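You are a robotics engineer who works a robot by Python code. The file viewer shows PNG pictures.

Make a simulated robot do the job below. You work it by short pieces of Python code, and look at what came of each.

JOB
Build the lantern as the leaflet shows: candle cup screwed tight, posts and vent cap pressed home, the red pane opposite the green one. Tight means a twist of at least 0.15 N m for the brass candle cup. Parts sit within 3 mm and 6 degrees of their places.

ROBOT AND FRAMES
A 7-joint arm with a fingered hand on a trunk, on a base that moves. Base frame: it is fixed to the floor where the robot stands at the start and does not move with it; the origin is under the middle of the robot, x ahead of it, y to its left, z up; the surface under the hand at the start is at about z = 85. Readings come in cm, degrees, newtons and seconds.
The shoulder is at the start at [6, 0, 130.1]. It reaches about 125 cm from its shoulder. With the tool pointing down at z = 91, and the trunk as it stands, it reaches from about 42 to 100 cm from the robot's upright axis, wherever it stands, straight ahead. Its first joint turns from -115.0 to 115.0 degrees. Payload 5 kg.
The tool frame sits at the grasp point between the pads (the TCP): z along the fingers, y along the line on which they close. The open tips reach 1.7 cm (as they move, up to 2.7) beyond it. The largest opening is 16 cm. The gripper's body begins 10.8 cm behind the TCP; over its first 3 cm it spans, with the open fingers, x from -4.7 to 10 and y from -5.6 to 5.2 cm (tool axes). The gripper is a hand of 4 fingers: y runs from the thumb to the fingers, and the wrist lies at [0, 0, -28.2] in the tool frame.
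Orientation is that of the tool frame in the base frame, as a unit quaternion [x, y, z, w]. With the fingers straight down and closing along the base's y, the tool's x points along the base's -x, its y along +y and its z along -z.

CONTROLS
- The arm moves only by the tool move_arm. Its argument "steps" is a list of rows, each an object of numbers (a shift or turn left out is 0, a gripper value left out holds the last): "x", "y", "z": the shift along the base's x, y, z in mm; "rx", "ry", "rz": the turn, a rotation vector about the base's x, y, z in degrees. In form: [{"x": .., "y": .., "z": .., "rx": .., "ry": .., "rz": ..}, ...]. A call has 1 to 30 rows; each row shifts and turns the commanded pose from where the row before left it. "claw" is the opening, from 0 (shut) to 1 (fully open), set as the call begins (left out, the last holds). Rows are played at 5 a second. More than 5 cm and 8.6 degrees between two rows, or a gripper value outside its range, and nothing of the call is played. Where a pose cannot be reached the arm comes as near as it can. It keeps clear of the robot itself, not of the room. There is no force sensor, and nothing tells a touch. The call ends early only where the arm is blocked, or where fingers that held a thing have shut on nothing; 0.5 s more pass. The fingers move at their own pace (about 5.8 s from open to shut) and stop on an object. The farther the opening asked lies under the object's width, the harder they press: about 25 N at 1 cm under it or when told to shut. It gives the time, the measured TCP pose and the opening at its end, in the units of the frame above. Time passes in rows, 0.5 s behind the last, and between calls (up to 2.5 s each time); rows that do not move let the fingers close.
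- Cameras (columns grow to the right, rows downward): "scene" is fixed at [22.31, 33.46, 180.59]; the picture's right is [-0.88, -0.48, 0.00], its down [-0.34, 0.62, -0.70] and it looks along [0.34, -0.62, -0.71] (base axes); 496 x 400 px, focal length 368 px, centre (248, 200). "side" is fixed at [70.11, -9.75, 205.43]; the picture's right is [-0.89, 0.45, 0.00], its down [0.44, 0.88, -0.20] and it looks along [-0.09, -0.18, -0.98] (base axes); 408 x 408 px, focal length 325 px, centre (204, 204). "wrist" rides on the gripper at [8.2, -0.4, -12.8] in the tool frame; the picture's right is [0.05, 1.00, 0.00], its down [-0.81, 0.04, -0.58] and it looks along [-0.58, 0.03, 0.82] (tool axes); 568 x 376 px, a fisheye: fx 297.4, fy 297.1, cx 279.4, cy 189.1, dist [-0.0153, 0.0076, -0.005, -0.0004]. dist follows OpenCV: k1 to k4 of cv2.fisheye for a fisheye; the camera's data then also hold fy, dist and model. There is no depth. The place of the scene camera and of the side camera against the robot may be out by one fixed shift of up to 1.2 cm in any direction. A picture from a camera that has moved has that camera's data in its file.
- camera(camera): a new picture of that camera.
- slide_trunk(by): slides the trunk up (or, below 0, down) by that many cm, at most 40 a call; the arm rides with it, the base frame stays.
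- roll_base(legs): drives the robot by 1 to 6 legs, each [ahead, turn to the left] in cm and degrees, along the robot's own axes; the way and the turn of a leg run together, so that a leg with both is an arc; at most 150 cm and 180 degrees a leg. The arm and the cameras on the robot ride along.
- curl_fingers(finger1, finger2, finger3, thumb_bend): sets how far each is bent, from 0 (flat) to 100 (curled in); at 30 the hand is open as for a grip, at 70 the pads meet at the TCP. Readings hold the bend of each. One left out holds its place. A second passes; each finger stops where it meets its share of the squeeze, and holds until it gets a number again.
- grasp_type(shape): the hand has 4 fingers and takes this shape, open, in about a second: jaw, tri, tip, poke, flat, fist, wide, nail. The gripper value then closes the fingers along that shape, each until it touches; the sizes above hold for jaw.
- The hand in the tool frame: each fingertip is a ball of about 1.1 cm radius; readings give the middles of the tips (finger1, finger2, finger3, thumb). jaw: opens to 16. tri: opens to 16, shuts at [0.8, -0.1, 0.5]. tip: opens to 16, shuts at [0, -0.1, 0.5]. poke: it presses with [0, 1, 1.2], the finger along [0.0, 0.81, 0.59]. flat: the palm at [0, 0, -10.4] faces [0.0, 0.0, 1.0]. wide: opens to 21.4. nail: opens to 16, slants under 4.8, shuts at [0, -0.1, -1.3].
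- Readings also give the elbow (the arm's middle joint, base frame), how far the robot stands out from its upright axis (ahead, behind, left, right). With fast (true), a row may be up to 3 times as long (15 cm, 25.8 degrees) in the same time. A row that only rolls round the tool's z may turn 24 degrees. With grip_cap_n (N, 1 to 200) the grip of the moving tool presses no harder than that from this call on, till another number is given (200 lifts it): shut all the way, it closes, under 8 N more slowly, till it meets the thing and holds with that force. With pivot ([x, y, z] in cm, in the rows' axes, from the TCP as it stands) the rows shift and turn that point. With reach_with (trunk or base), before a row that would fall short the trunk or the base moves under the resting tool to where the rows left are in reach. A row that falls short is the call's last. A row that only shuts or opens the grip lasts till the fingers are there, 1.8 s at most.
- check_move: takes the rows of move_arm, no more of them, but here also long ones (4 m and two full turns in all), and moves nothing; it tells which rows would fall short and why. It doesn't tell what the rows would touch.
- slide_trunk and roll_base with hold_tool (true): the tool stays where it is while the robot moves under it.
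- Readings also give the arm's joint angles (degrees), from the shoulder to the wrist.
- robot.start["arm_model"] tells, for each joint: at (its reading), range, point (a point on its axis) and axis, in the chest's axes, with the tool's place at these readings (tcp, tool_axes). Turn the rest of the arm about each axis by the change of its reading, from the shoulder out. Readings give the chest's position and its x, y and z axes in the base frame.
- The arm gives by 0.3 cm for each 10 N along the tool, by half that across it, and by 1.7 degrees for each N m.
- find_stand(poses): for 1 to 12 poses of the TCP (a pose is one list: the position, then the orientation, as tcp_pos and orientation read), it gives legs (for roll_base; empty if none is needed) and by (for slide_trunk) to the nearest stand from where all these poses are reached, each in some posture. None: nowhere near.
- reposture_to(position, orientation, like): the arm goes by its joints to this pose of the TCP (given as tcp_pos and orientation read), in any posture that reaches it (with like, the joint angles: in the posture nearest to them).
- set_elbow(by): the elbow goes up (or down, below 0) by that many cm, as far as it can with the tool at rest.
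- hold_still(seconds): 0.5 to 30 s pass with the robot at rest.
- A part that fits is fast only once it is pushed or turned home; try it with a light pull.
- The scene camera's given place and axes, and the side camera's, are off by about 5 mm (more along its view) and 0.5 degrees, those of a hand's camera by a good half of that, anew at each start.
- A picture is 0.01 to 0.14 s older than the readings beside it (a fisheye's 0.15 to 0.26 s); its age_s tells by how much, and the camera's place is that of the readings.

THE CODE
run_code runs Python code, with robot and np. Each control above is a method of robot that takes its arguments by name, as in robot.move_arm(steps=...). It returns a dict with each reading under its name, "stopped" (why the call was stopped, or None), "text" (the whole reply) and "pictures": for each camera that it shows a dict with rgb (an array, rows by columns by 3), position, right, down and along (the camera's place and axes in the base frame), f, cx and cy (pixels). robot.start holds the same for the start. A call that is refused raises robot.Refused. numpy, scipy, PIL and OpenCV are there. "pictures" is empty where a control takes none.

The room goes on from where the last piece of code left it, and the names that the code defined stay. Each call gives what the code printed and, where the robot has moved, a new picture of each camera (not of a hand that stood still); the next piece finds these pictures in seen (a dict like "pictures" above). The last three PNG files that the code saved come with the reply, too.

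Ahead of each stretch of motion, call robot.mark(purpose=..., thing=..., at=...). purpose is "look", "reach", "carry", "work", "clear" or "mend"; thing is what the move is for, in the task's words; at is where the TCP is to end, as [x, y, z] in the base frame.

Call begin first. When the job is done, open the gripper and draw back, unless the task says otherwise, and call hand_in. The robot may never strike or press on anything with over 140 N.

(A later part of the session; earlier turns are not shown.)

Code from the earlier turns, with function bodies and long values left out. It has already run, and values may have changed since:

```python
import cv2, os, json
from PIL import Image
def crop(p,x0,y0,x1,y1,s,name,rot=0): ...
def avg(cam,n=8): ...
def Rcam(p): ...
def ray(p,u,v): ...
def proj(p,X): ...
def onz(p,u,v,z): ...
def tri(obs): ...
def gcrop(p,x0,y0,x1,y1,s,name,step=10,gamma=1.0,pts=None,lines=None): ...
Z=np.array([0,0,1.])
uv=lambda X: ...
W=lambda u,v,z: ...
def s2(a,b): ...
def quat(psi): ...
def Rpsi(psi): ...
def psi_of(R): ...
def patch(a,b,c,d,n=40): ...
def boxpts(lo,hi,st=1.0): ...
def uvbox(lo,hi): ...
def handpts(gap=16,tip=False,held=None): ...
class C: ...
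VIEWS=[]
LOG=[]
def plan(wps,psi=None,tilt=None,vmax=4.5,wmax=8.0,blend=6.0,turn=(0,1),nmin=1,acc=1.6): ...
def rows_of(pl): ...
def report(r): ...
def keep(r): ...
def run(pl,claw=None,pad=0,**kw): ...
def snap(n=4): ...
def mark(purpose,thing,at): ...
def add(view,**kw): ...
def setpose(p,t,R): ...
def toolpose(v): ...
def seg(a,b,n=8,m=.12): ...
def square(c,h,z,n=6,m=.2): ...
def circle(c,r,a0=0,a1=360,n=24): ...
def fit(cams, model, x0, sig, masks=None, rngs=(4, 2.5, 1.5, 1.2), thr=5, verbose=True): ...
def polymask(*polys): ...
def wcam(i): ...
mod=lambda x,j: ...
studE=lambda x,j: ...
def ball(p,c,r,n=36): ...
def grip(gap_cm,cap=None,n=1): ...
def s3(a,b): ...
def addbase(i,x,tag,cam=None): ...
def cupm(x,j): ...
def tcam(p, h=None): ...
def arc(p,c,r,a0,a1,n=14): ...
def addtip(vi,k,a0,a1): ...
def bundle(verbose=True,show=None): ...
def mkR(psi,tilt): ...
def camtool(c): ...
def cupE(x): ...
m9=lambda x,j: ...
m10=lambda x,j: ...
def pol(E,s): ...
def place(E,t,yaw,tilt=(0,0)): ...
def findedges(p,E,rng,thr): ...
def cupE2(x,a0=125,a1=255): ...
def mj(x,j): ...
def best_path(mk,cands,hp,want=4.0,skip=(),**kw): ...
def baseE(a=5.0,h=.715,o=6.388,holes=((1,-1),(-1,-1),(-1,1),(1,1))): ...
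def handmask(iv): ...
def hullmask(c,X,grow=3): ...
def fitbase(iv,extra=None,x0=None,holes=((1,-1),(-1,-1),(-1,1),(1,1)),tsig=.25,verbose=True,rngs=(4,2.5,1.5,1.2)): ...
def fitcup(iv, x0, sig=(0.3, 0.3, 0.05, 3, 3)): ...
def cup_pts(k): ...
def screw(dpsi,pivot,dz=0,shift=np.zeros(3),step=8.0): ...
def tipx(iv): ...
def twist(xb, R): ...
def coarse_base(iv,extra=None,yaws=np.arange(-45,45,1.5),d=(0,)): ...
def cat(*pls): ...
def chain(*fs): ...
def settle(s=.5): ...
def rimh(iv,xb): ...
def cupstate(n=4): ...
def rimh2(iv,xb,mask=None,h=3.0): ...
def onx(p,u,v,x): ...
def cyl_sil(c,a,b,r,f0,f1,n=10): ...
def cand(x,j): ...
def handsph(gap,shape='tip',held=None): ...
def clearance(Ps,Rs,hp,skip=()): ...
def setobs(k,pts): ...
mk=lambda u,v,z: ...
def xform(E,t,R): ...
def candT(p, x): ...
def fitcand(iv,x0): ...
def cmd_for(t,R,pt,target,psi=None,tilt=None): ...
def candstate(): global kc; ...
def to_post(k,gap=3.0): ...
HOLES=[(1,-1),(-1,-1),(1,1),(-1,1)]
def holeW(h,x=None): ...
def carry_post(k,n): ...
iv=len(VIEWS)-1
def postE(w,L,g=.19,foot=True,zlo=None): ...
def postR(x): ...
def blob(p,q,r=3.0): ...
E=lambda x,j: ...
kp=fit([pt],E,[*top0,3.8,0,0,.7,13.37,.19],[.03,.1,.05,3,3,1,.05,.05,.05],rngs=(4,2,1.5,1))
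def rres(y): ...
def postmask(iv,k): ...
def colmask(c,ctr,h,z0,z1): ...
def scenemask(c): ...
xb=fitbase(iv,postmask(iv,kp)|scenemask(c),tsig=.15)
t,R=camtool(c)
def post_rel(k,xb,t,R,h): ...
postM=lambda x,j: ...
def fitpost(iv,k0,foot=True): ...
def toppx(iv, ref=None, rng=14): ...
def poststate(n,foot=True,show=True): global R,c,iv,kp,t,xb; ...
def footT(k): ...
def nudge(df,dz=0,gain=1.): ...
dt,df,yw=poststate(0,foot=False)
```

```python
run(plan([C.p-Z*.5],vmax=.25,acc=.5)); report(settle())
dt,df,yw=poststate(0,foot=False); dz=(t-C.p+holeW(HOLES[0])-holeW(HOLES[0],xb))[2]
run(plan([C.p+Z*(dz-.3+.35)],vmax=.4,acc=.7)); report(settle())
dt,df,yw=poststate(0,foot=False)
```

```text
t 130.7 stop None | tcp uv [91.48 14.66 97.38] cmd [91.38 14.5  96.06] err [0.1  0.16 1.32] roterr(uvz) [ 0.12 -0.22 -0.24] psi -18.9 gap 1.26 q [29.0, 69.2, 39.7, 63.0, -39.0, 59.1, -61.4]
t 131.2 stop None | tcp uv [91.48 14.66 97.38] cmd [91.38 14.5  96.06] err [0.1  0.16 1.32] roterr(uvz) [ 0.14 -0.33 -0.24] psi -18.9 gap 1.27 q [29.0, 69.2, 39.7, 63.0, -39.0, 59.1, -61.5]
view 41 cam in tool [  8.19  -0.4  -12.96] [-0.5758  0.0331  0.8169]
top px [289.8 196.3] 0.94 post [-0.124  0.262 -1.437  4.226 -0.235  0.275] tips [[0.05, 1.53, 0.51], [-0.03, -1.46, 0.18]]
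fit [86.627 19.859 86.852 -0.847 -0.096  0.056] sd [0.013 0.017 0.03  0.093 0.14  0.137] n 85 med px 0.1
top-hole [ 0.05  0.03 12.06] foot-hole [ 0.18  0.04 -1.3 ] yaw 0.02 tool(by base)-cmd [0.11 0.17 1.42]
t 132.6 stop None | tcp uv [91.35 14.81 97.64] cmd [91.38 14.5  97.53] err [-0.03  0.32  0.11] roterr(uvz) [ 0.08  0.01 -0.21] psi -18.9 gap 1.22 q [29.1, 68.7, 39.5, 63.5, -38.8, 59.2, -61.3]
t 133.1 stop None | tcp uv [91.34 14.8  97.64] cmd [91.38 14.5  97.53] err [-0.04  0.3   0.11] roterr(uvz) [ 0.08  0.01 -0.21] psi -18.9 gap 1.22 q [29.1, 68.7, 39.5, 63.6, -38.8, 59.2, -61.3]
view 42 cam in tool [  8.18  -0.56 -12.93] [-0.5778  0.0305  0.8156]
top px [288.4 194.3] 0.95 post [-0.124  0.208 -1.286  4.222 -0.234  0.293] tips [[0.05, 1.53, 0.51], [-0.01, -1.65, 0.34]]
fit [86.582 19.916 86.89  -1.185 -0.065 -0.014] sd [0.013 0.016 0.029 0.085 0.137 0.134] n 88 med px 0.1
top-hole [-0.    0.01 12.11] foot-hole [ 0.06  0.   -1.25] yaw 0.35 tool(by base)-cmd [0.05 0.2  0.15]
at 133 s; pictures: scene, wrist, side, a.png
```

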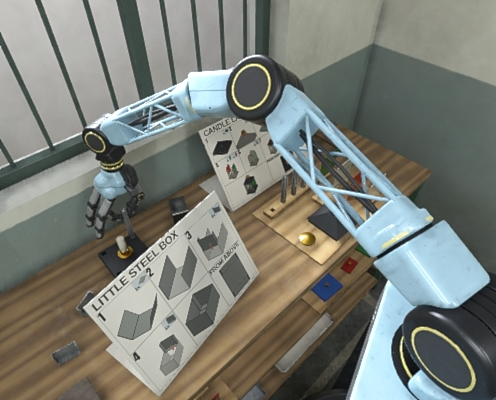

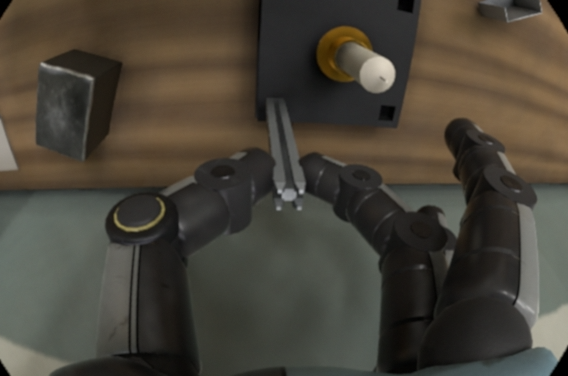

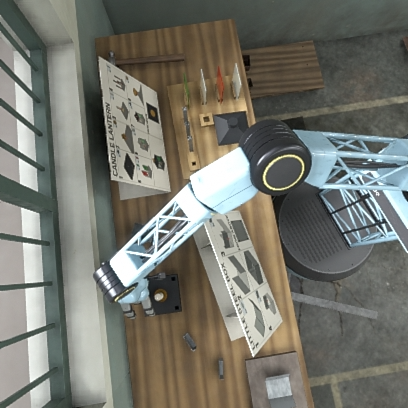

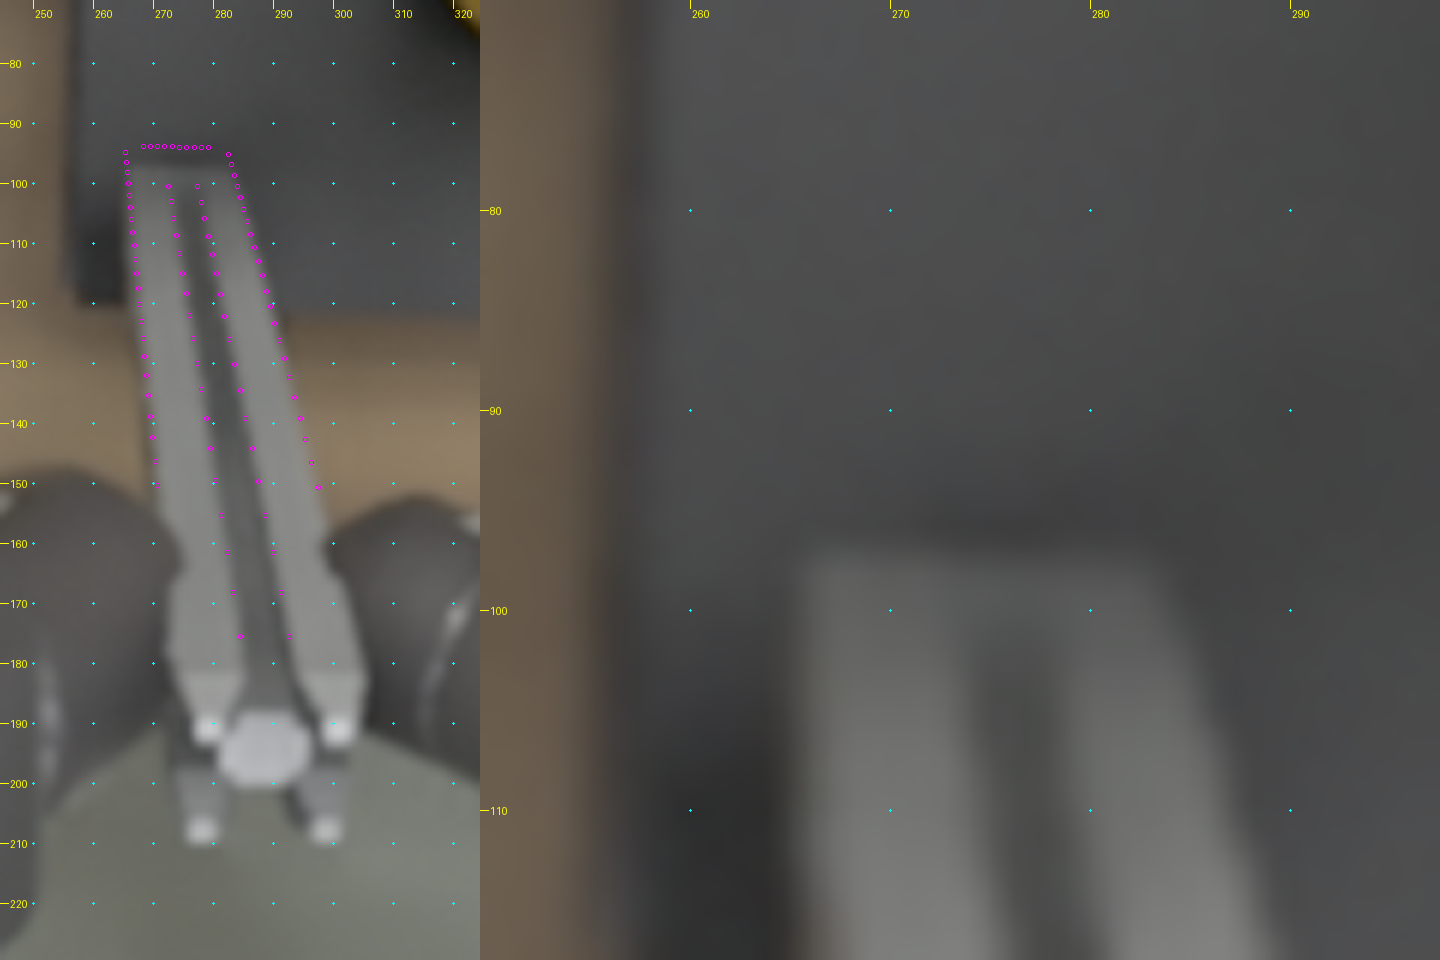

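```python
run(plan([C.p+Z*.25],vmax=.4,acc=.7)); report(settle())
dt,df,yw=poststate(0,foot=False)
```

```text
t 133.7 stop None | tcp uv [91.34 14.67 98.06] cmd [91.38 14.5  97.78] err [-0.05  0.18  0.28] roterr(uvz) [ 0.07  0.12 -0.23] psi -18.9 gap 1.21 q [29.0, 68.6, 39.6, 63.3, -38.7, 59.6, -61.4]
t 134.2 stop None | tcp uv [91.33 14.65 98.07] cmd [91.38 14.5  97.78] err [-0.05  0.15  0.29] roterr(uvz) [ 0.07  0.12 -0.23] psi -18.9 gap 1.21 q [29.1, 68.5, 39.6, 63.4, -38.7, 59.6, -61.4]
view 43 cam in tool [  8.2   -0.44 -12.88] [-0.5777  0.0304  0.8156]
top px [288.4 194.1] 0.96 post [-0.123  0.207 -1.27   4.159 -0.233  0.322] tips [[0.05, 1.53, 0.51], [-0.01, -1.65, 0.34]]
fit [86.549 19.793 86.979 -1.204 -0.124  0.039] sd [0.013 0.017 0.031 0.087 0.139 0.135] n 88 med px 0.1
top-hole [ 0.02  0.05 12.41] foot-hole [ 0.06  0.05 -0.95] yaw 0.4 tool(by base)-cmd [0.08 0.24 0.22]
at 134 s; pictures: scene, wrist, side, a.png
```

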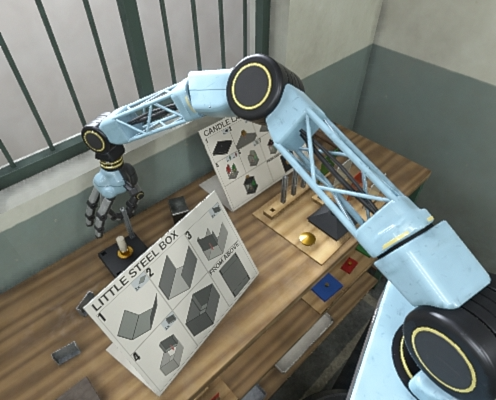

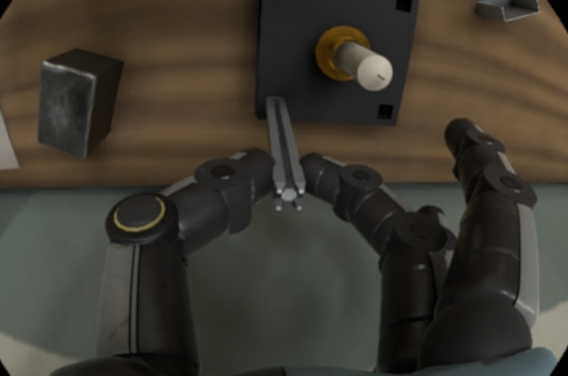

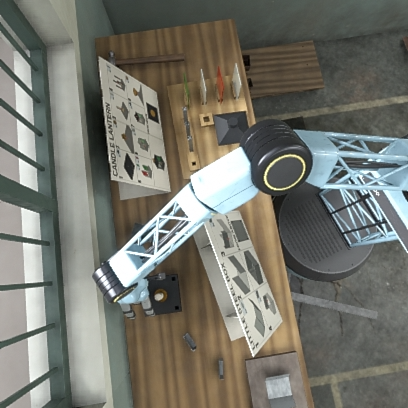

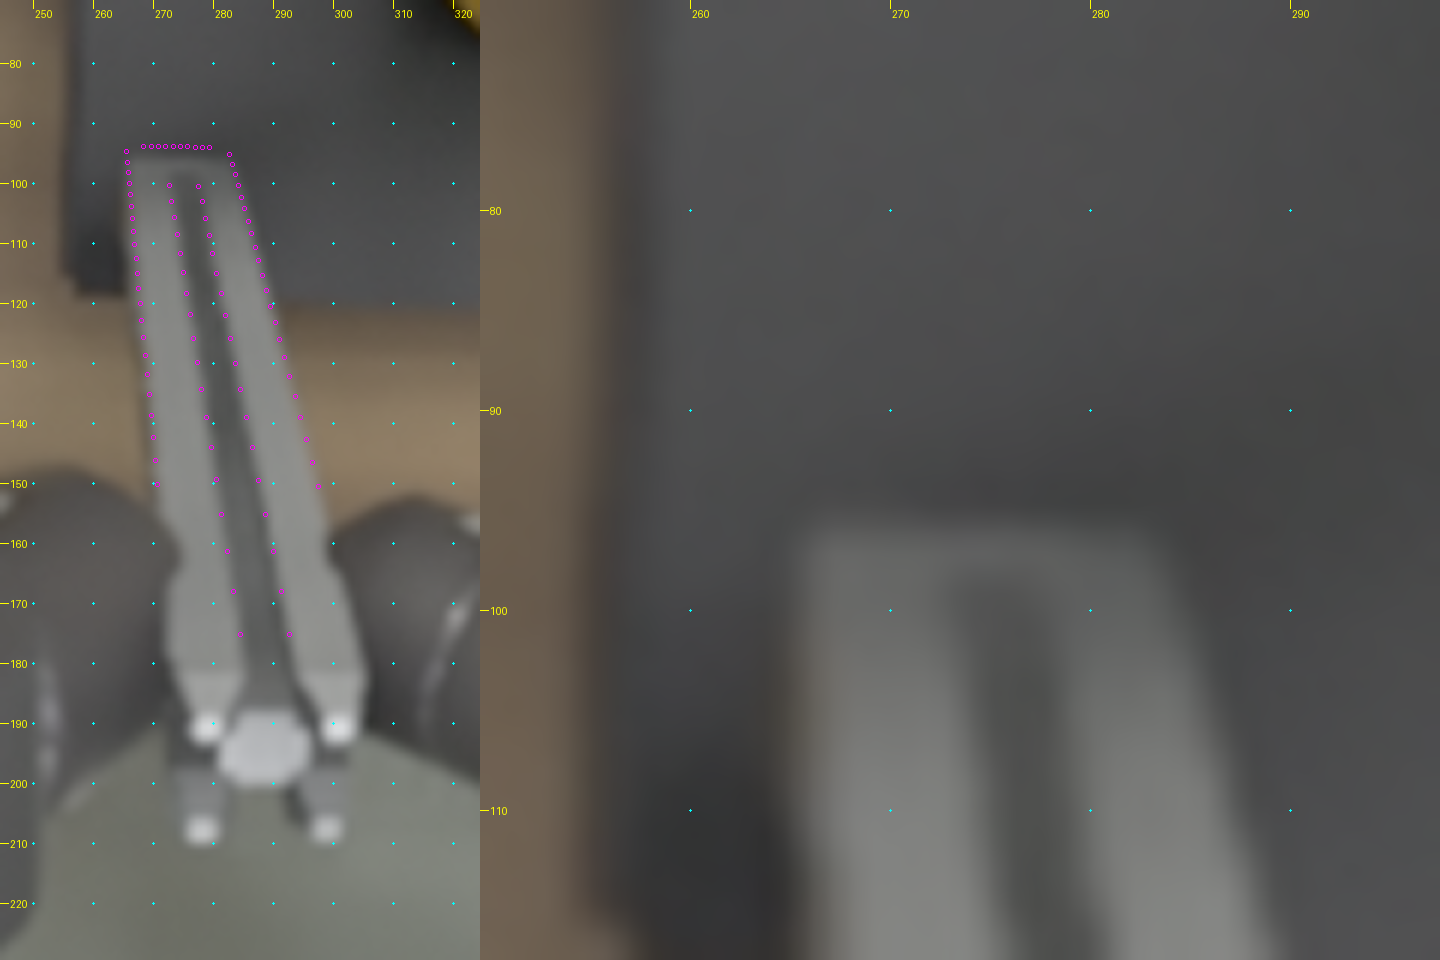

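```python
mark('mend','post',C.p+Z*1.7)
run(plan([C.p+Z*1.7],vmax=.6,acc=.7)); report(settle())
dt,df,yw=poststate(0)
```

```text
t 135.2 stop None | tcp uv [91.31 14.66 99.76] cmd [91.38 14.5  99.48] err [-0.07  0.17  0.28] roterr(uvz) [ 0.08  0.01 -0.21] psi -18.9 gap 1.21 q [29.1, 67.4, 39.9, 63.4, -38.1, 60.6, -61.6]
t 135.7 stop None | tcp uv [91.3  14.67 99.71] cmd [91.38 14.5  99.48] err [-0.08  0.18  0.23] roterr(uvz) [ 0.07  0.12 -0.23] psi -18.9 gap 1.21 q [29.1, 67.4, 39.9, 63.4, -38.1, 60.6, -61.6]
view 44 cam in tool [  8.14  -0.47 -12.81] [-0.5779  0.0316  0.8155]
top px [288.4 194.1] 0.98 post [-0.123  0.205 -1.271  4.165 -0.004  0.314] tips [[0.05, 1.53, 0.51], [-0.01, -1.65, 0.34]]
fit [86.504 19.795 86.854 -1.259 -0.043  0.005] sd [0.012 0.018 0.035 0.073 0.14  0.126] n 87 med px 0.11
top-hole [ 0.08  0.07 14.14] foot-hole [0.06 0.07 0.78] yaw 0.47 tool(by base)-cmd [0.13 0.25 0.25]
at 136 s; pictures: scene, wrist, side, a.png
```

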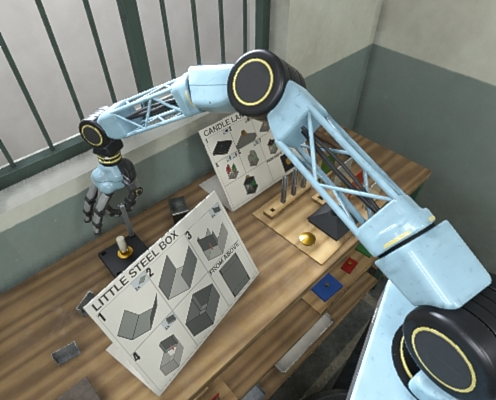

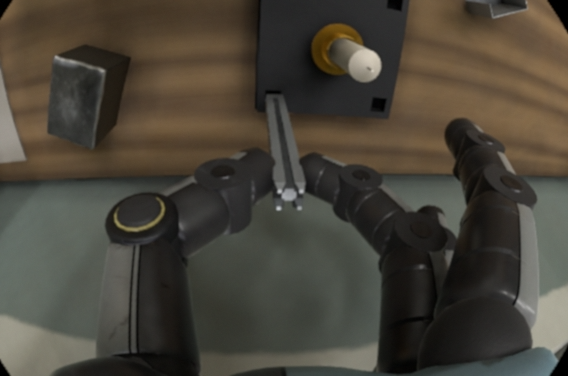

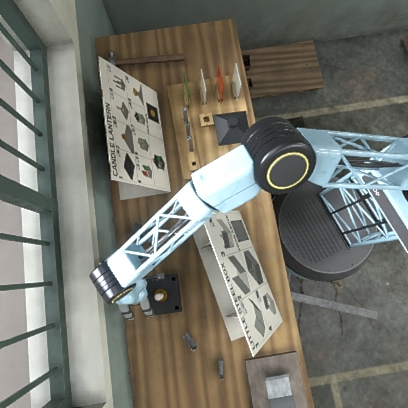

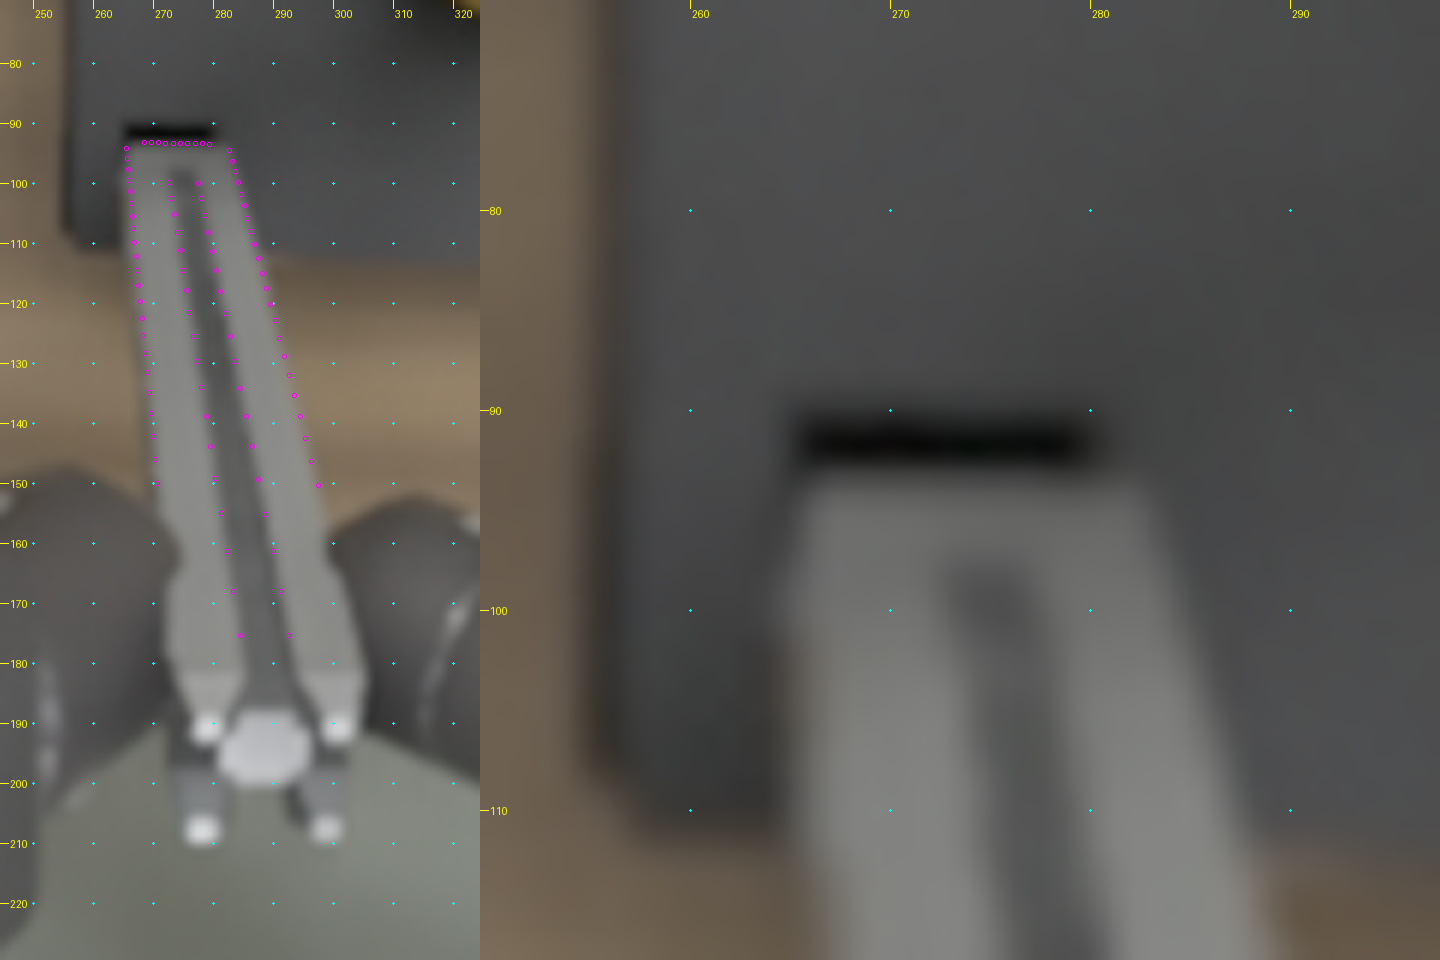

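```python
import io,contextlib
def quiet(f,*a,**k):
    with contextlib.redirect_stdout(io.StringIO()): return f(*a,**k)
def pstep(d,n,foot=False,**kw):
    global dt,df,yw,give
    quiet(run,plan([C.p+d],**dict(dict(vmax=.4,acc=.6),**kw))); settle(); dt,df,yw=quiet(poststate,n,foot)
    give=(t-C.p+holeW(HOLES[n])-holeW(HOLES[n],xb))
    print('cmd z',C.p[2].round(2),'top',uv(dt),'foot',uv(df),'give',uv(give),'read give',round(C.last['tcp_pos'][2]-C.p[2],2),'top in tool',kp[1:4].round(3),'yaw',yw.round(2),'base',xb.round(2))
mark('work','post',C.p-Z*2.1)
pstep(W(-.03,-.05,-1.3),0,psi=C.psi-.3)
for i in range(5):
    if give[2]>.5 and df[2]>-.3: break
    pstep(-Z*.2,0)
```

```text
cmd z 98.18 top [ 0.05  0.04 12.92] foot [ 0.03  0.02 -0.44] give [0.13 0.27 0.33] read give 0.33 top in tool [ 0.209 -1.271  4.233] yaw 0.46 base [86.58 19.8  86.94 -1.27 -0.1   0.  ]
cmd z 97.98 top [ 0.01  0.   12.65] foot [-0.02 -0.01 -0.71] give [0.09 0.24 0.26] read give 0.21 top in tool [ 0.206 -1.272  4.19 ] yaw 0.35 base [86.6  19.8  86.95 -1.19 -0.18  0.15]
cmd z 97.78 top [ 0.06  0.12 12.53] foot [ 0.03 -0.01 -0.83] give [0.14 0.28 0.36] read give 0.43 top in tool [ 0.281 -1.25   4.688] yaw 0.44 base [86.65 19.8  86.97 -1.28 -0.12  0.07]
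cmd z 97.58 top [ 0.01  0.07 12.29] foot [-0.   -0.02 -1.07] give [0.1  0.24 0.33] read give 0.25 top in tool [ 0.274 -1.235  4.558] yaw 0.43 base [86.65 19.75 86.87 -1.27 -0.07  0.01]
cmd z 97.38 top [ 0.    0.03 12.14] foot [-0.02 -0.01 -1.22] give [0.09 0.21 0.38] read give 0.35 top in tool [ 0.265 -1.236  4.366] yaw 0.36 base [86.57 19.88 86.93 -1.24 -0.13  0.06]
cmd z 97.18 top [ 0.02  0.   12.07] foot [ 0.02  0.01 -1.29] give [0.1  0.18 0.46] read give 0.43 top in tool [ 0.266 -1.283  4.234] yaw 0.24 base [86.6  19.83 86.89 -1.19 -0.12  0.09]
at 143 s; pictures: scene, wrist, side, a.png
```

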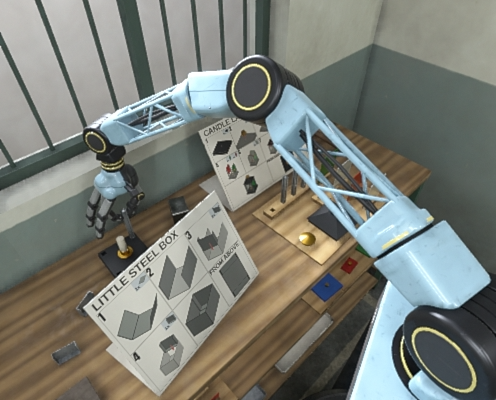

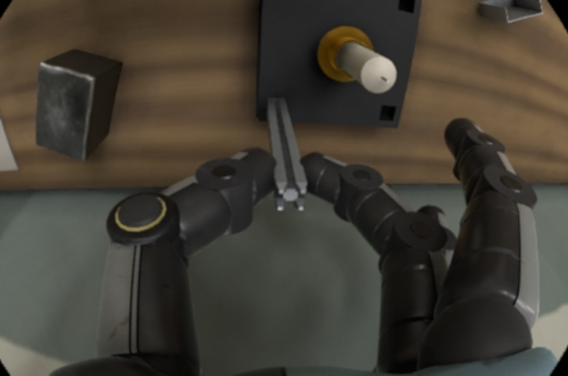

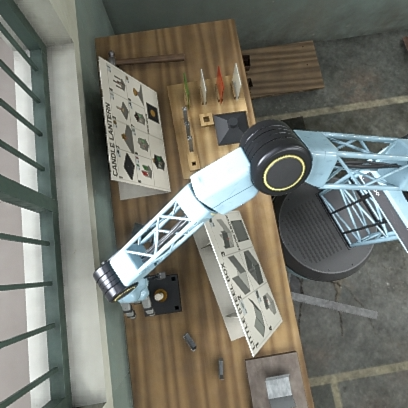

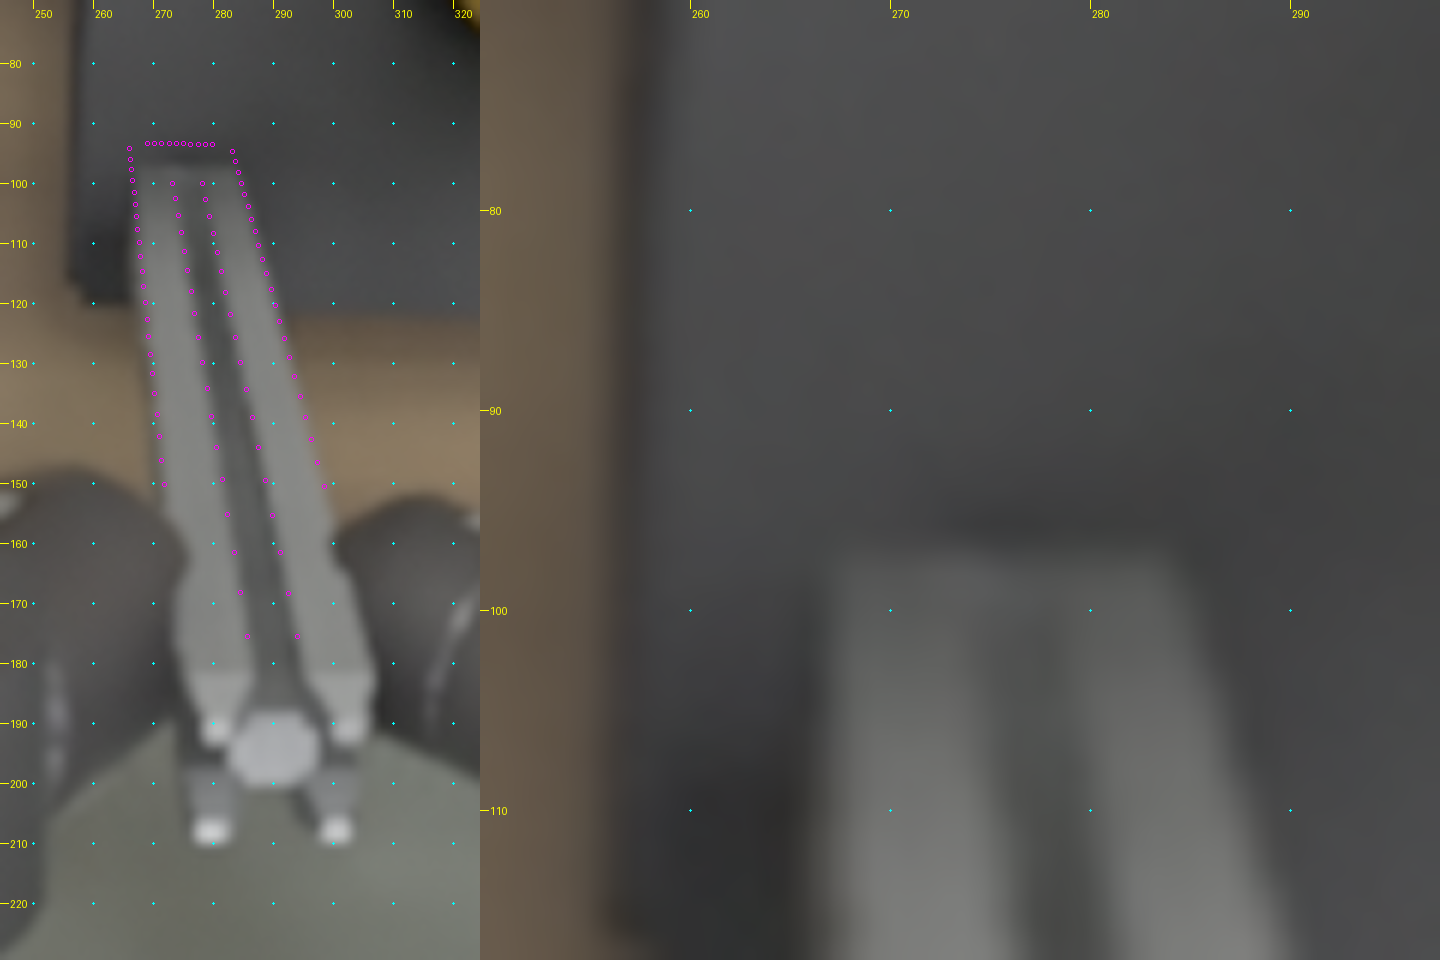

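```python
pstep(-Z*1.6,0,vmax=.35)
pstep(Z*(give[2]-.3+.05),0)
for i in range(5):
    if dt[2]>12.13 or give[2]<.05: break
    pstep(Z*.08,0)
```

```text
cmd z 95.58 top [ 0.07  0.04 12.06] foot [ 0.16  0.04 -1.3 ] give [0.16 0.18 1.81] read give 1.79 top in tool [ 0.331 -1.527  4.269] yaw 0.22 base [86.56 19.8  86.85 -1.25 -0.07  0.04]
cmd z 97.14 top [ 0.03  0.01 12.07] foot [ 0.03  0.01 -1.29] give [0.12 0.17 0.49] read give 0.34 top in tool [ 0.288 -1.297  4.17 ] yaw 0.23 base [86.49 19.79 86.8  -1.12 -0.1   0.03]
cmd z 97.22 top [ 0.05  0.03 12.05] foot [ 0.05  0.02 -1.31] give [0.14 0.19 0.39] read give 0.27 top in tool [ 0.286 -1.297  4.23 ] yaw 0.18 base [86.49 19.78 86.83 -1.1  -0.09  0.05]
cmd z 97.3 top [ 0.07  0.05 12.04] foot [ 0.06  0.03 -1.32] give [0.15 0.22 0.33] read give 0.21 top in tool [ 0.266 -1.267  4.229] yaw 0.21 base [86.49 19.78 86.83 -1.13 -0.07  0.  ]
cmd z 97.38 top [ 0.05  0.02 12.07] foot [ 0.04  0.02 -1.29] give [0.13 0.2  0.28] read give 0.14 top in tool [ 0.264 -1.267  4.175] yaw 0.17 base [86.5  19.79 86.81 -1.14 -0.08  0.01]
cmd z 97.46 top [ 0.04  0.   12.07] foot [ 0.02  0.01 -1.29] give [0.12 0.2  0.22] read give 0.08 top in tool [ 0.247 -1.251  4.19 ] yaw 0.13 base [86.53 19.73 86.88 -1.18 -0.08  0.05]
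cmd z 97.54 top [ 0.04  0.01 12.04] foot [ 0.02  0.02 -1.32] give [0.12 0.21 0.14] read give 0.14 top in tool [ 0.242 -1.22   4.182] yaw 0.06 base [86.6  19.77 86.96 -1.18 -0.11  0.05]
at 151 s; pictures: scene, wrist, side, a.png
```

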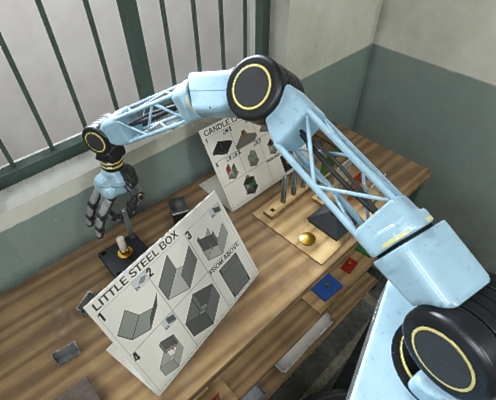

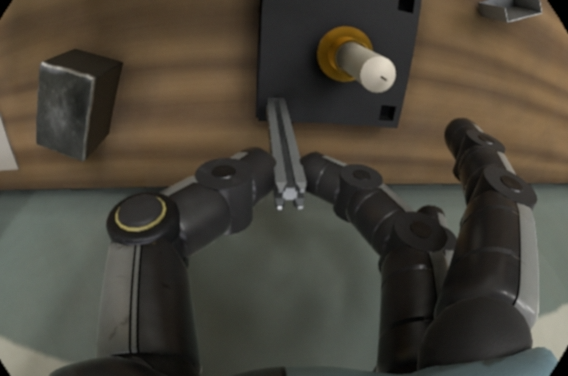

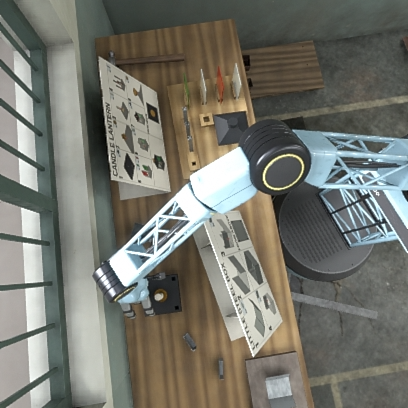

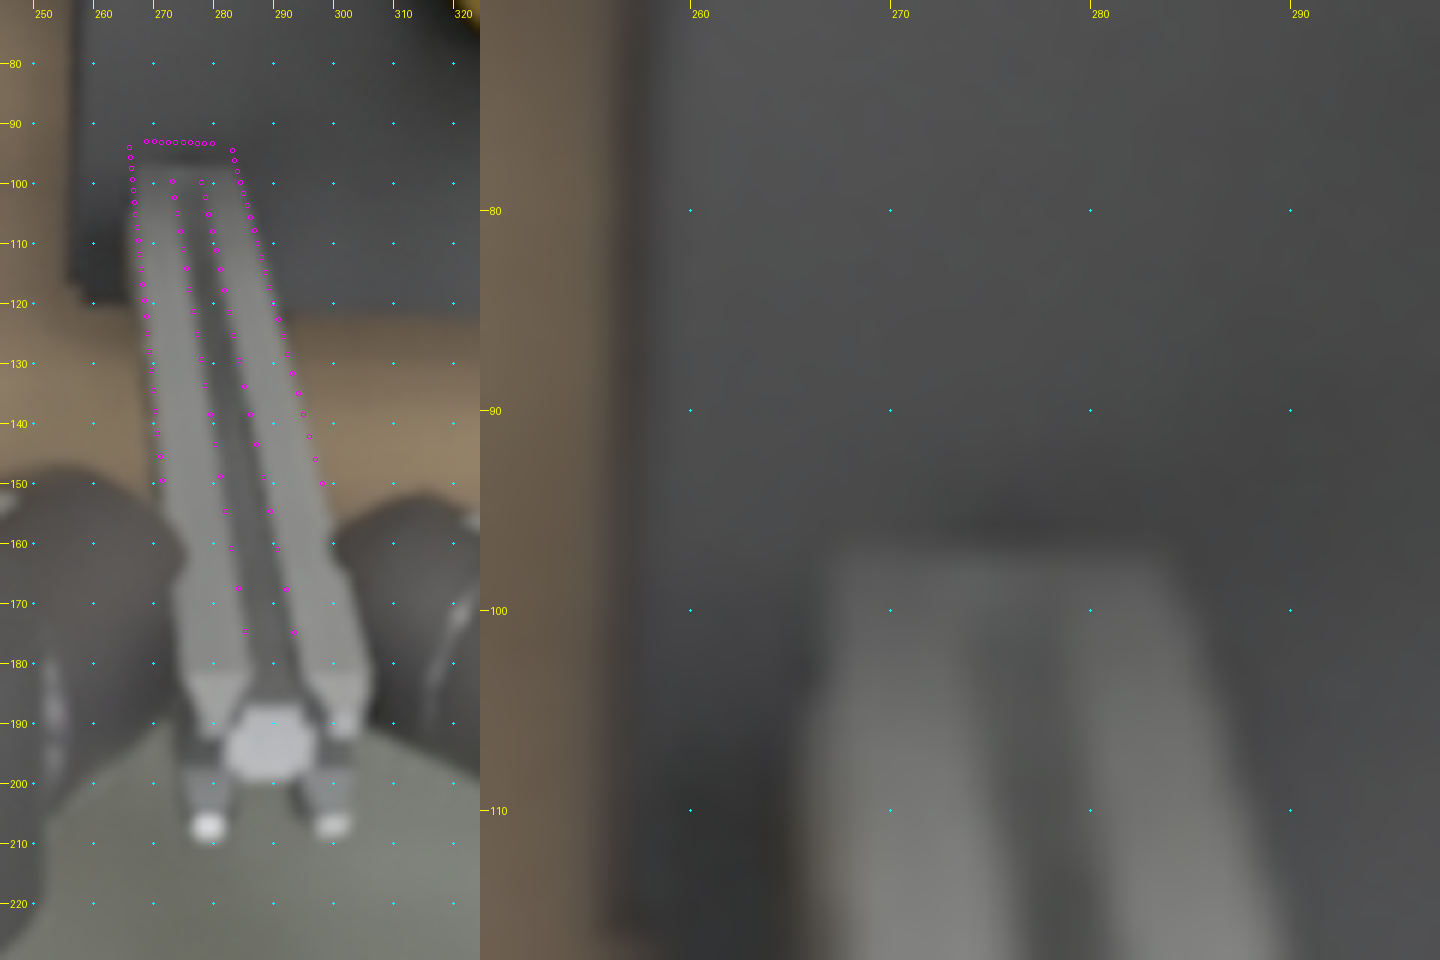

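```python
def bgshift(i,j,box):
    x0,y0,x1,y1=box; a=VIEWS[i]['rgbf'].mean(-1)[y0:y1,x0:x1].astype(np.float32); b=VIEWS[j]['rgbf'].mean(-1)[y0:y1,x0:x1].astype(np.float32)
    _,M=cv2.findTransformECC(a,b,np.eye(2,3,dtype=np.float32),cv2.MOTION_TRANSLATION,(3,100,1e-6),None,3); return M[:,2].round(2)
i0=len(VIEWS)-4
pstep(Z*.14,0)
for j in range(i0,len(VIEWS)): print(j,'box',bgshift(i0,j,(40,45,135,160)),'far hole',bgshift(i0,j,(372,95,410,135)),'near hole',bgshift(i0,j,(385,0,425,25)))
```

```text
cmd z 97.68 top [-0.09  0.05 12.42] foot [-0.09 -0.04 -0.94] give [-0.01  0.23  0.37] read give 0.38 top in tool [ 0.259 -1.219  4.564] yaw -0.03 base [86.59 19.8  86.89 -1.11 -0.09  0.03]
54 box [-0. -0.] far hole [0. 0.] near hole [ 0. -0.]
55 box [0.12 0.19] far hole [-0.05  0.11] near hole [0.01 0.25]
56 box [0.22 0.55] far hole [-0.27  0.16] near hole [-0.26  0.26]
57 box [0.37 0.32] far hole [-0.4   0.12] near hole [-0.4   0.25]
58 box [2.43 0.23] far hole [-2.39 -0.39] near hole [-2.72  1.18]
at 152 s; pictures: scene, wrist, side, a.png
```

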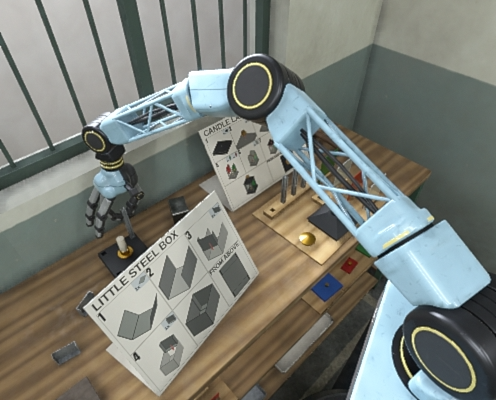

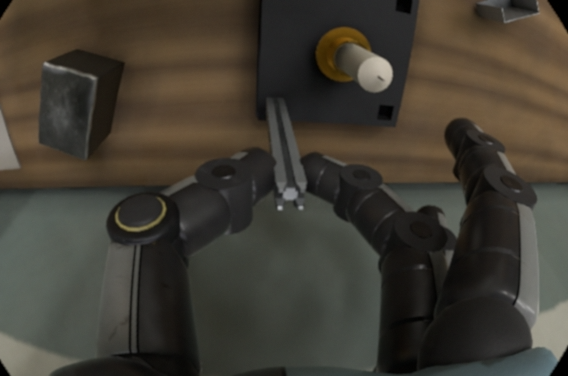

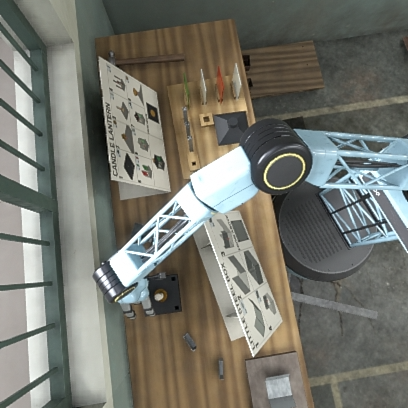

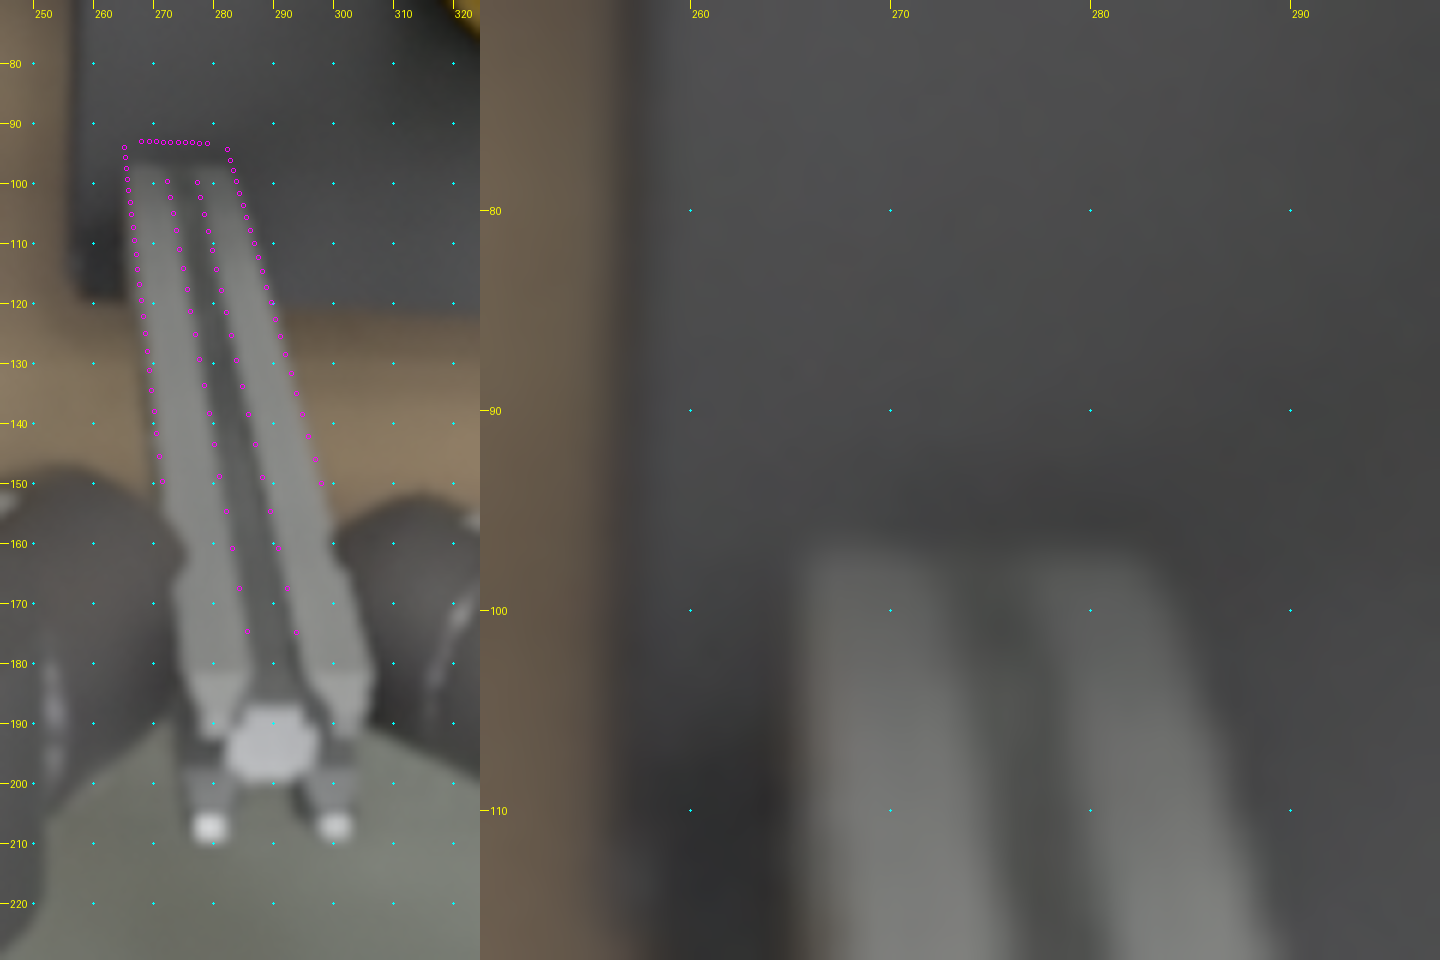

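```python
for j in (39,41,42,43,47,48,49,57,58):
    x=fitbase(j,postmask(j,kp)|scenemask(wcam(j)),tsig=3,verbose=False); tj,Rj=camtool(wcam(j)); print(j,x.round(2),'hole',uv(holeW(HOLES[0],x)),'tool z',tj[2].round(2),'hole in tool',Rj.inv().apply(holeW(HOLES[0],x)-tj).round(2))
ims=[np.array(gcrop(VIEWS[j],252,86,290,124,10,None,gamma=.6)) for j in (41,42,43,47,48,49,57,58)]
Image.fromarray(np.vstack([np.hstack(ims[:4]),np.hstack(ims[4:])])).save('a.png')
for l in LOG[-8:]: print(l['clock'],l['tcp_pos'],l['joint angles'],l['chest position'],l['fingertips'][1::2])
```

```text
39 [86.58 19.94 87.   -1.33 -0.86 -0.39] hole [91.46 14.82 87.11] tool z 98.57 hole in tool [-0.09 -0.83 11.43]
41 [86.62 19.88 86.9  -0.95 -0.9  -0.01] hole [91.53 14.8  86.98] tool z 97.46 hole in tool [ 0.01 -0.64 10.46]
42 [86.54 19.95 86.92 -1.56 -0.9  -0.62] hole [91.4  14.81 87.05] tool z 97.71 hole in tool [-0.04 -0.68 10.63]
43 [86.5  19.84 87.03 -1.64 -1.4  -0.65] hole [91.36 14.7  87.21] tool z 98.11 hole in tool [-0.03 -0.72 10.87]
47 [86.62 19.84 87.02 -1.59 -1.17 -0.39] hole [91.48 14.7  87.15] tool z 98.24 hole in tool [-0.03 -0.72 11.06]
48 [86.64 19.77 86.91 -1.38 -0.81 -0.1 ] hole [91.52 14.65 86.99] tool z 97.91 hole in tool [-0.1  -0.67 10.9 ]
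49 [86.55 19.91 86.97 -1.47 -1.07 -0.26] hole [91.42 14.78 87.09] tool z 97.82 hole in tool [-0.1  -0.63 10.71]
57 [86.58 19.79 87.   -1.34 -0.86 -0.15] hole [91.46 14.68 87.09] tool z 97.78 hole in tool [-0.07 -0.64 10.66]
58 [86.56 19.83 86.92 -1.4  -0.93 -0.45] hole [91.43 14.71 87.04] tool z 98.08 hole in tool [-0.16 -0.68 11.02]
148.4 [91.39, -14.38, 97.52] [29.2, 69.0, 39.9, 63.2, -39.2, 59.5, -61.3] [-0.01, -1.01, 130.26] [[-0.05, 1.44, 0.38], [0.06, -1.5, 0.31]]
148.9 [91.38, -14.39, 97.52] [29.2, 69.0, 39.9, 63.3, -39.2, 59.5, -61.3] [-0.01, -1.01, 130.26] [[-0.05, 1.44, 0.38], [0.06, -1.5, 0.31]]
149.4 [91.36, -14.37, 97.54] [29.3, 68.8, 39.9, 63.5, -39.2, 59.4, -61.2] [0.02, -1.03, 130.26] [[0.0, 1.49, 0.58], [0.06, -1.5, 0.31]]
149.9 [91.36, -14.36, 97.54] [29.2, 68.8, 39.9, 63.5, -39.2, 59.4, -61.2] [0.02, -1.04, 130.26] [[0.0, 1.49, 0.58], [0.06, -1.5, 0.31]]
150.2 [91.5, -14.32, 97.67] [29.2, 68.9, 39.9, 63.4, -39.1, 59.5, -61.3] [0.03, -1.02, 130.26] [[0.0, 1.49, 0.58], [0.06, -1.5, 0.31]]
150.7 [91.51, -14.31, 97.68] [29.3, 68.8, 39.9, 63.4, -39.1, 59.5, -61.3] [0.03, -1.02, 130.26] [[0.0, 1.49, 0.58], [0.06, -1.5, 0.31]]
151.4 [91.33, -14.26, 98.11] [29.3, 68.5, 39.9, 63.7, -39.1, 59.5, -61.2] [-0.04, -0.99, 130.28] [[0.0, 1.49, 0.58], [0.06, -1.5, 0.31]]
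151.9 [91.34, -14.28, 98.06] [29.3, 68.6, 39.9, 63.6, -39.1, 59.6, -61.2] [-0.02, -1.0, 130.27] [[0.0, 1.49, 0.58], [0.06, -1.5, 0.31]]
at 152 s; pictures: a.png
```

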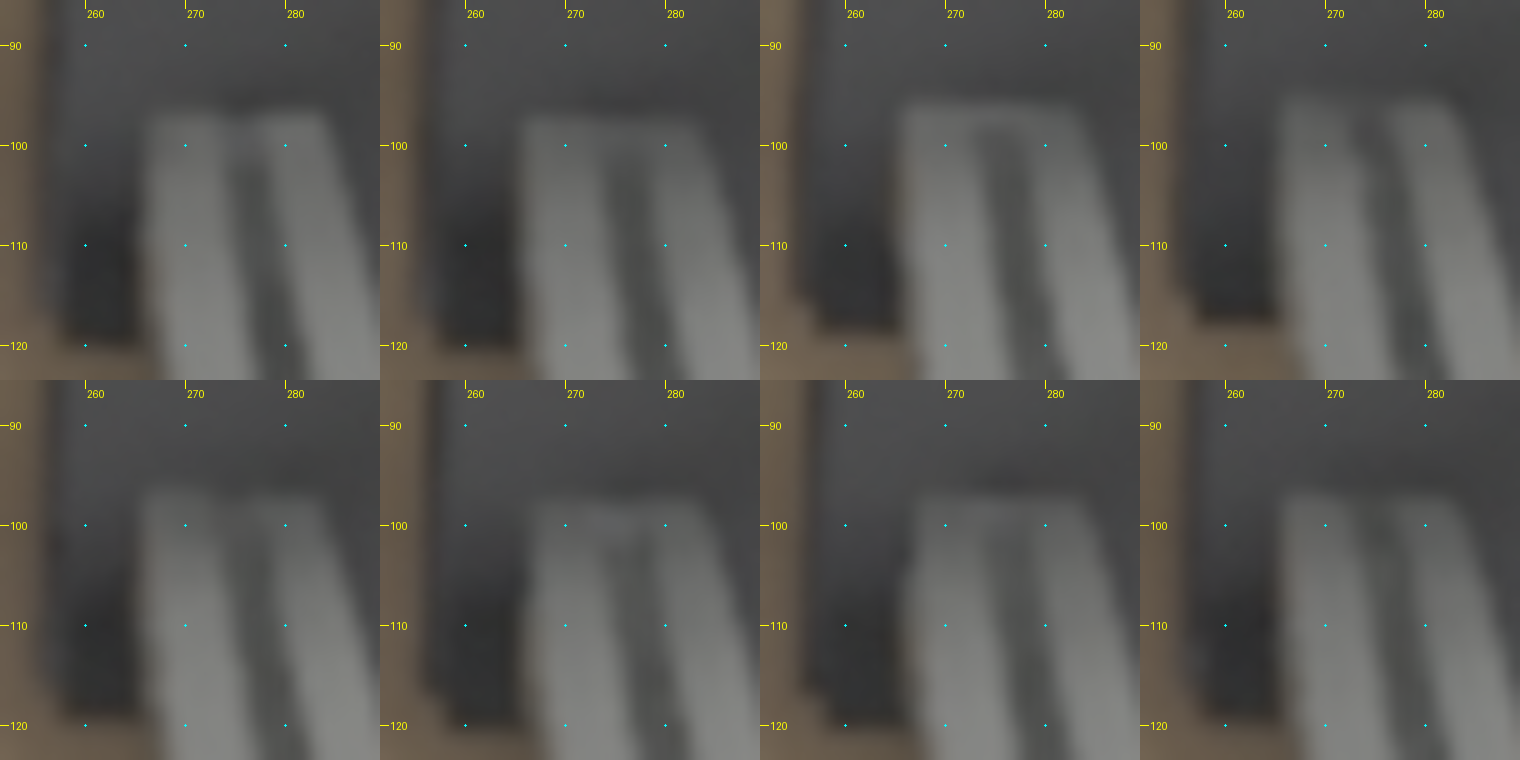

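```python
mark('mend','post',C.p)
r=grip(2.1); settle()
def pshow(n,foot=False):
    global dt,df,yw,give
    dt,df,yw=quiet(poststate,n,foot); give=(t-C.p+holeW(HOLES[n])-holeW(HOLES[n],xb))
    print('cmd z',C.p[2].round(2),'top',uv(dt),'foot',uv(df),'give',uv(give),'read give',round(C.last['tcp_pos'][2]-C.p[2],2),'top in tool',kp[1:4].round(3),'yaw',yw.round(2),'base',xb.round(2))
pshow(0); print(toppx(iv))
```

```text
t 153.4 stop None | tcp uv [91.28 14.63 98.08] cmd [91.35 14.45 97.68] err [-0.08  0.19  0.4 ] roterr(uvz) [0.08 0.   0.2 ] psi -19.2 gap 2.08 q [29.3, 68.6, 39.9, 63.6, -39.1, 59.6, -61.2]
bend [5.0, 65.0, 6.0, 65.0] tips [[2.97, 12.0, -1.16], [0.02, 2.14, 0.59], [-2.93, 12.01, -0.95], [0.02, -2.3, 0.41]]
cmd z 97.68 top [-0.09 -0.01 12.32] foot [-0.09 -0.04 -1.04] give [-0.01  0.24  0.39] read give 0.4 top in tool [ 0.181 -1.113  4.271] yaw -0.11 base [86.58 19.78 86.9  -1.11 -0.06  0.02]
(array([287.8, 192.1]), 0.8973811268806458)
at 154 s; pictures: scene, wrist, side, a.png
```

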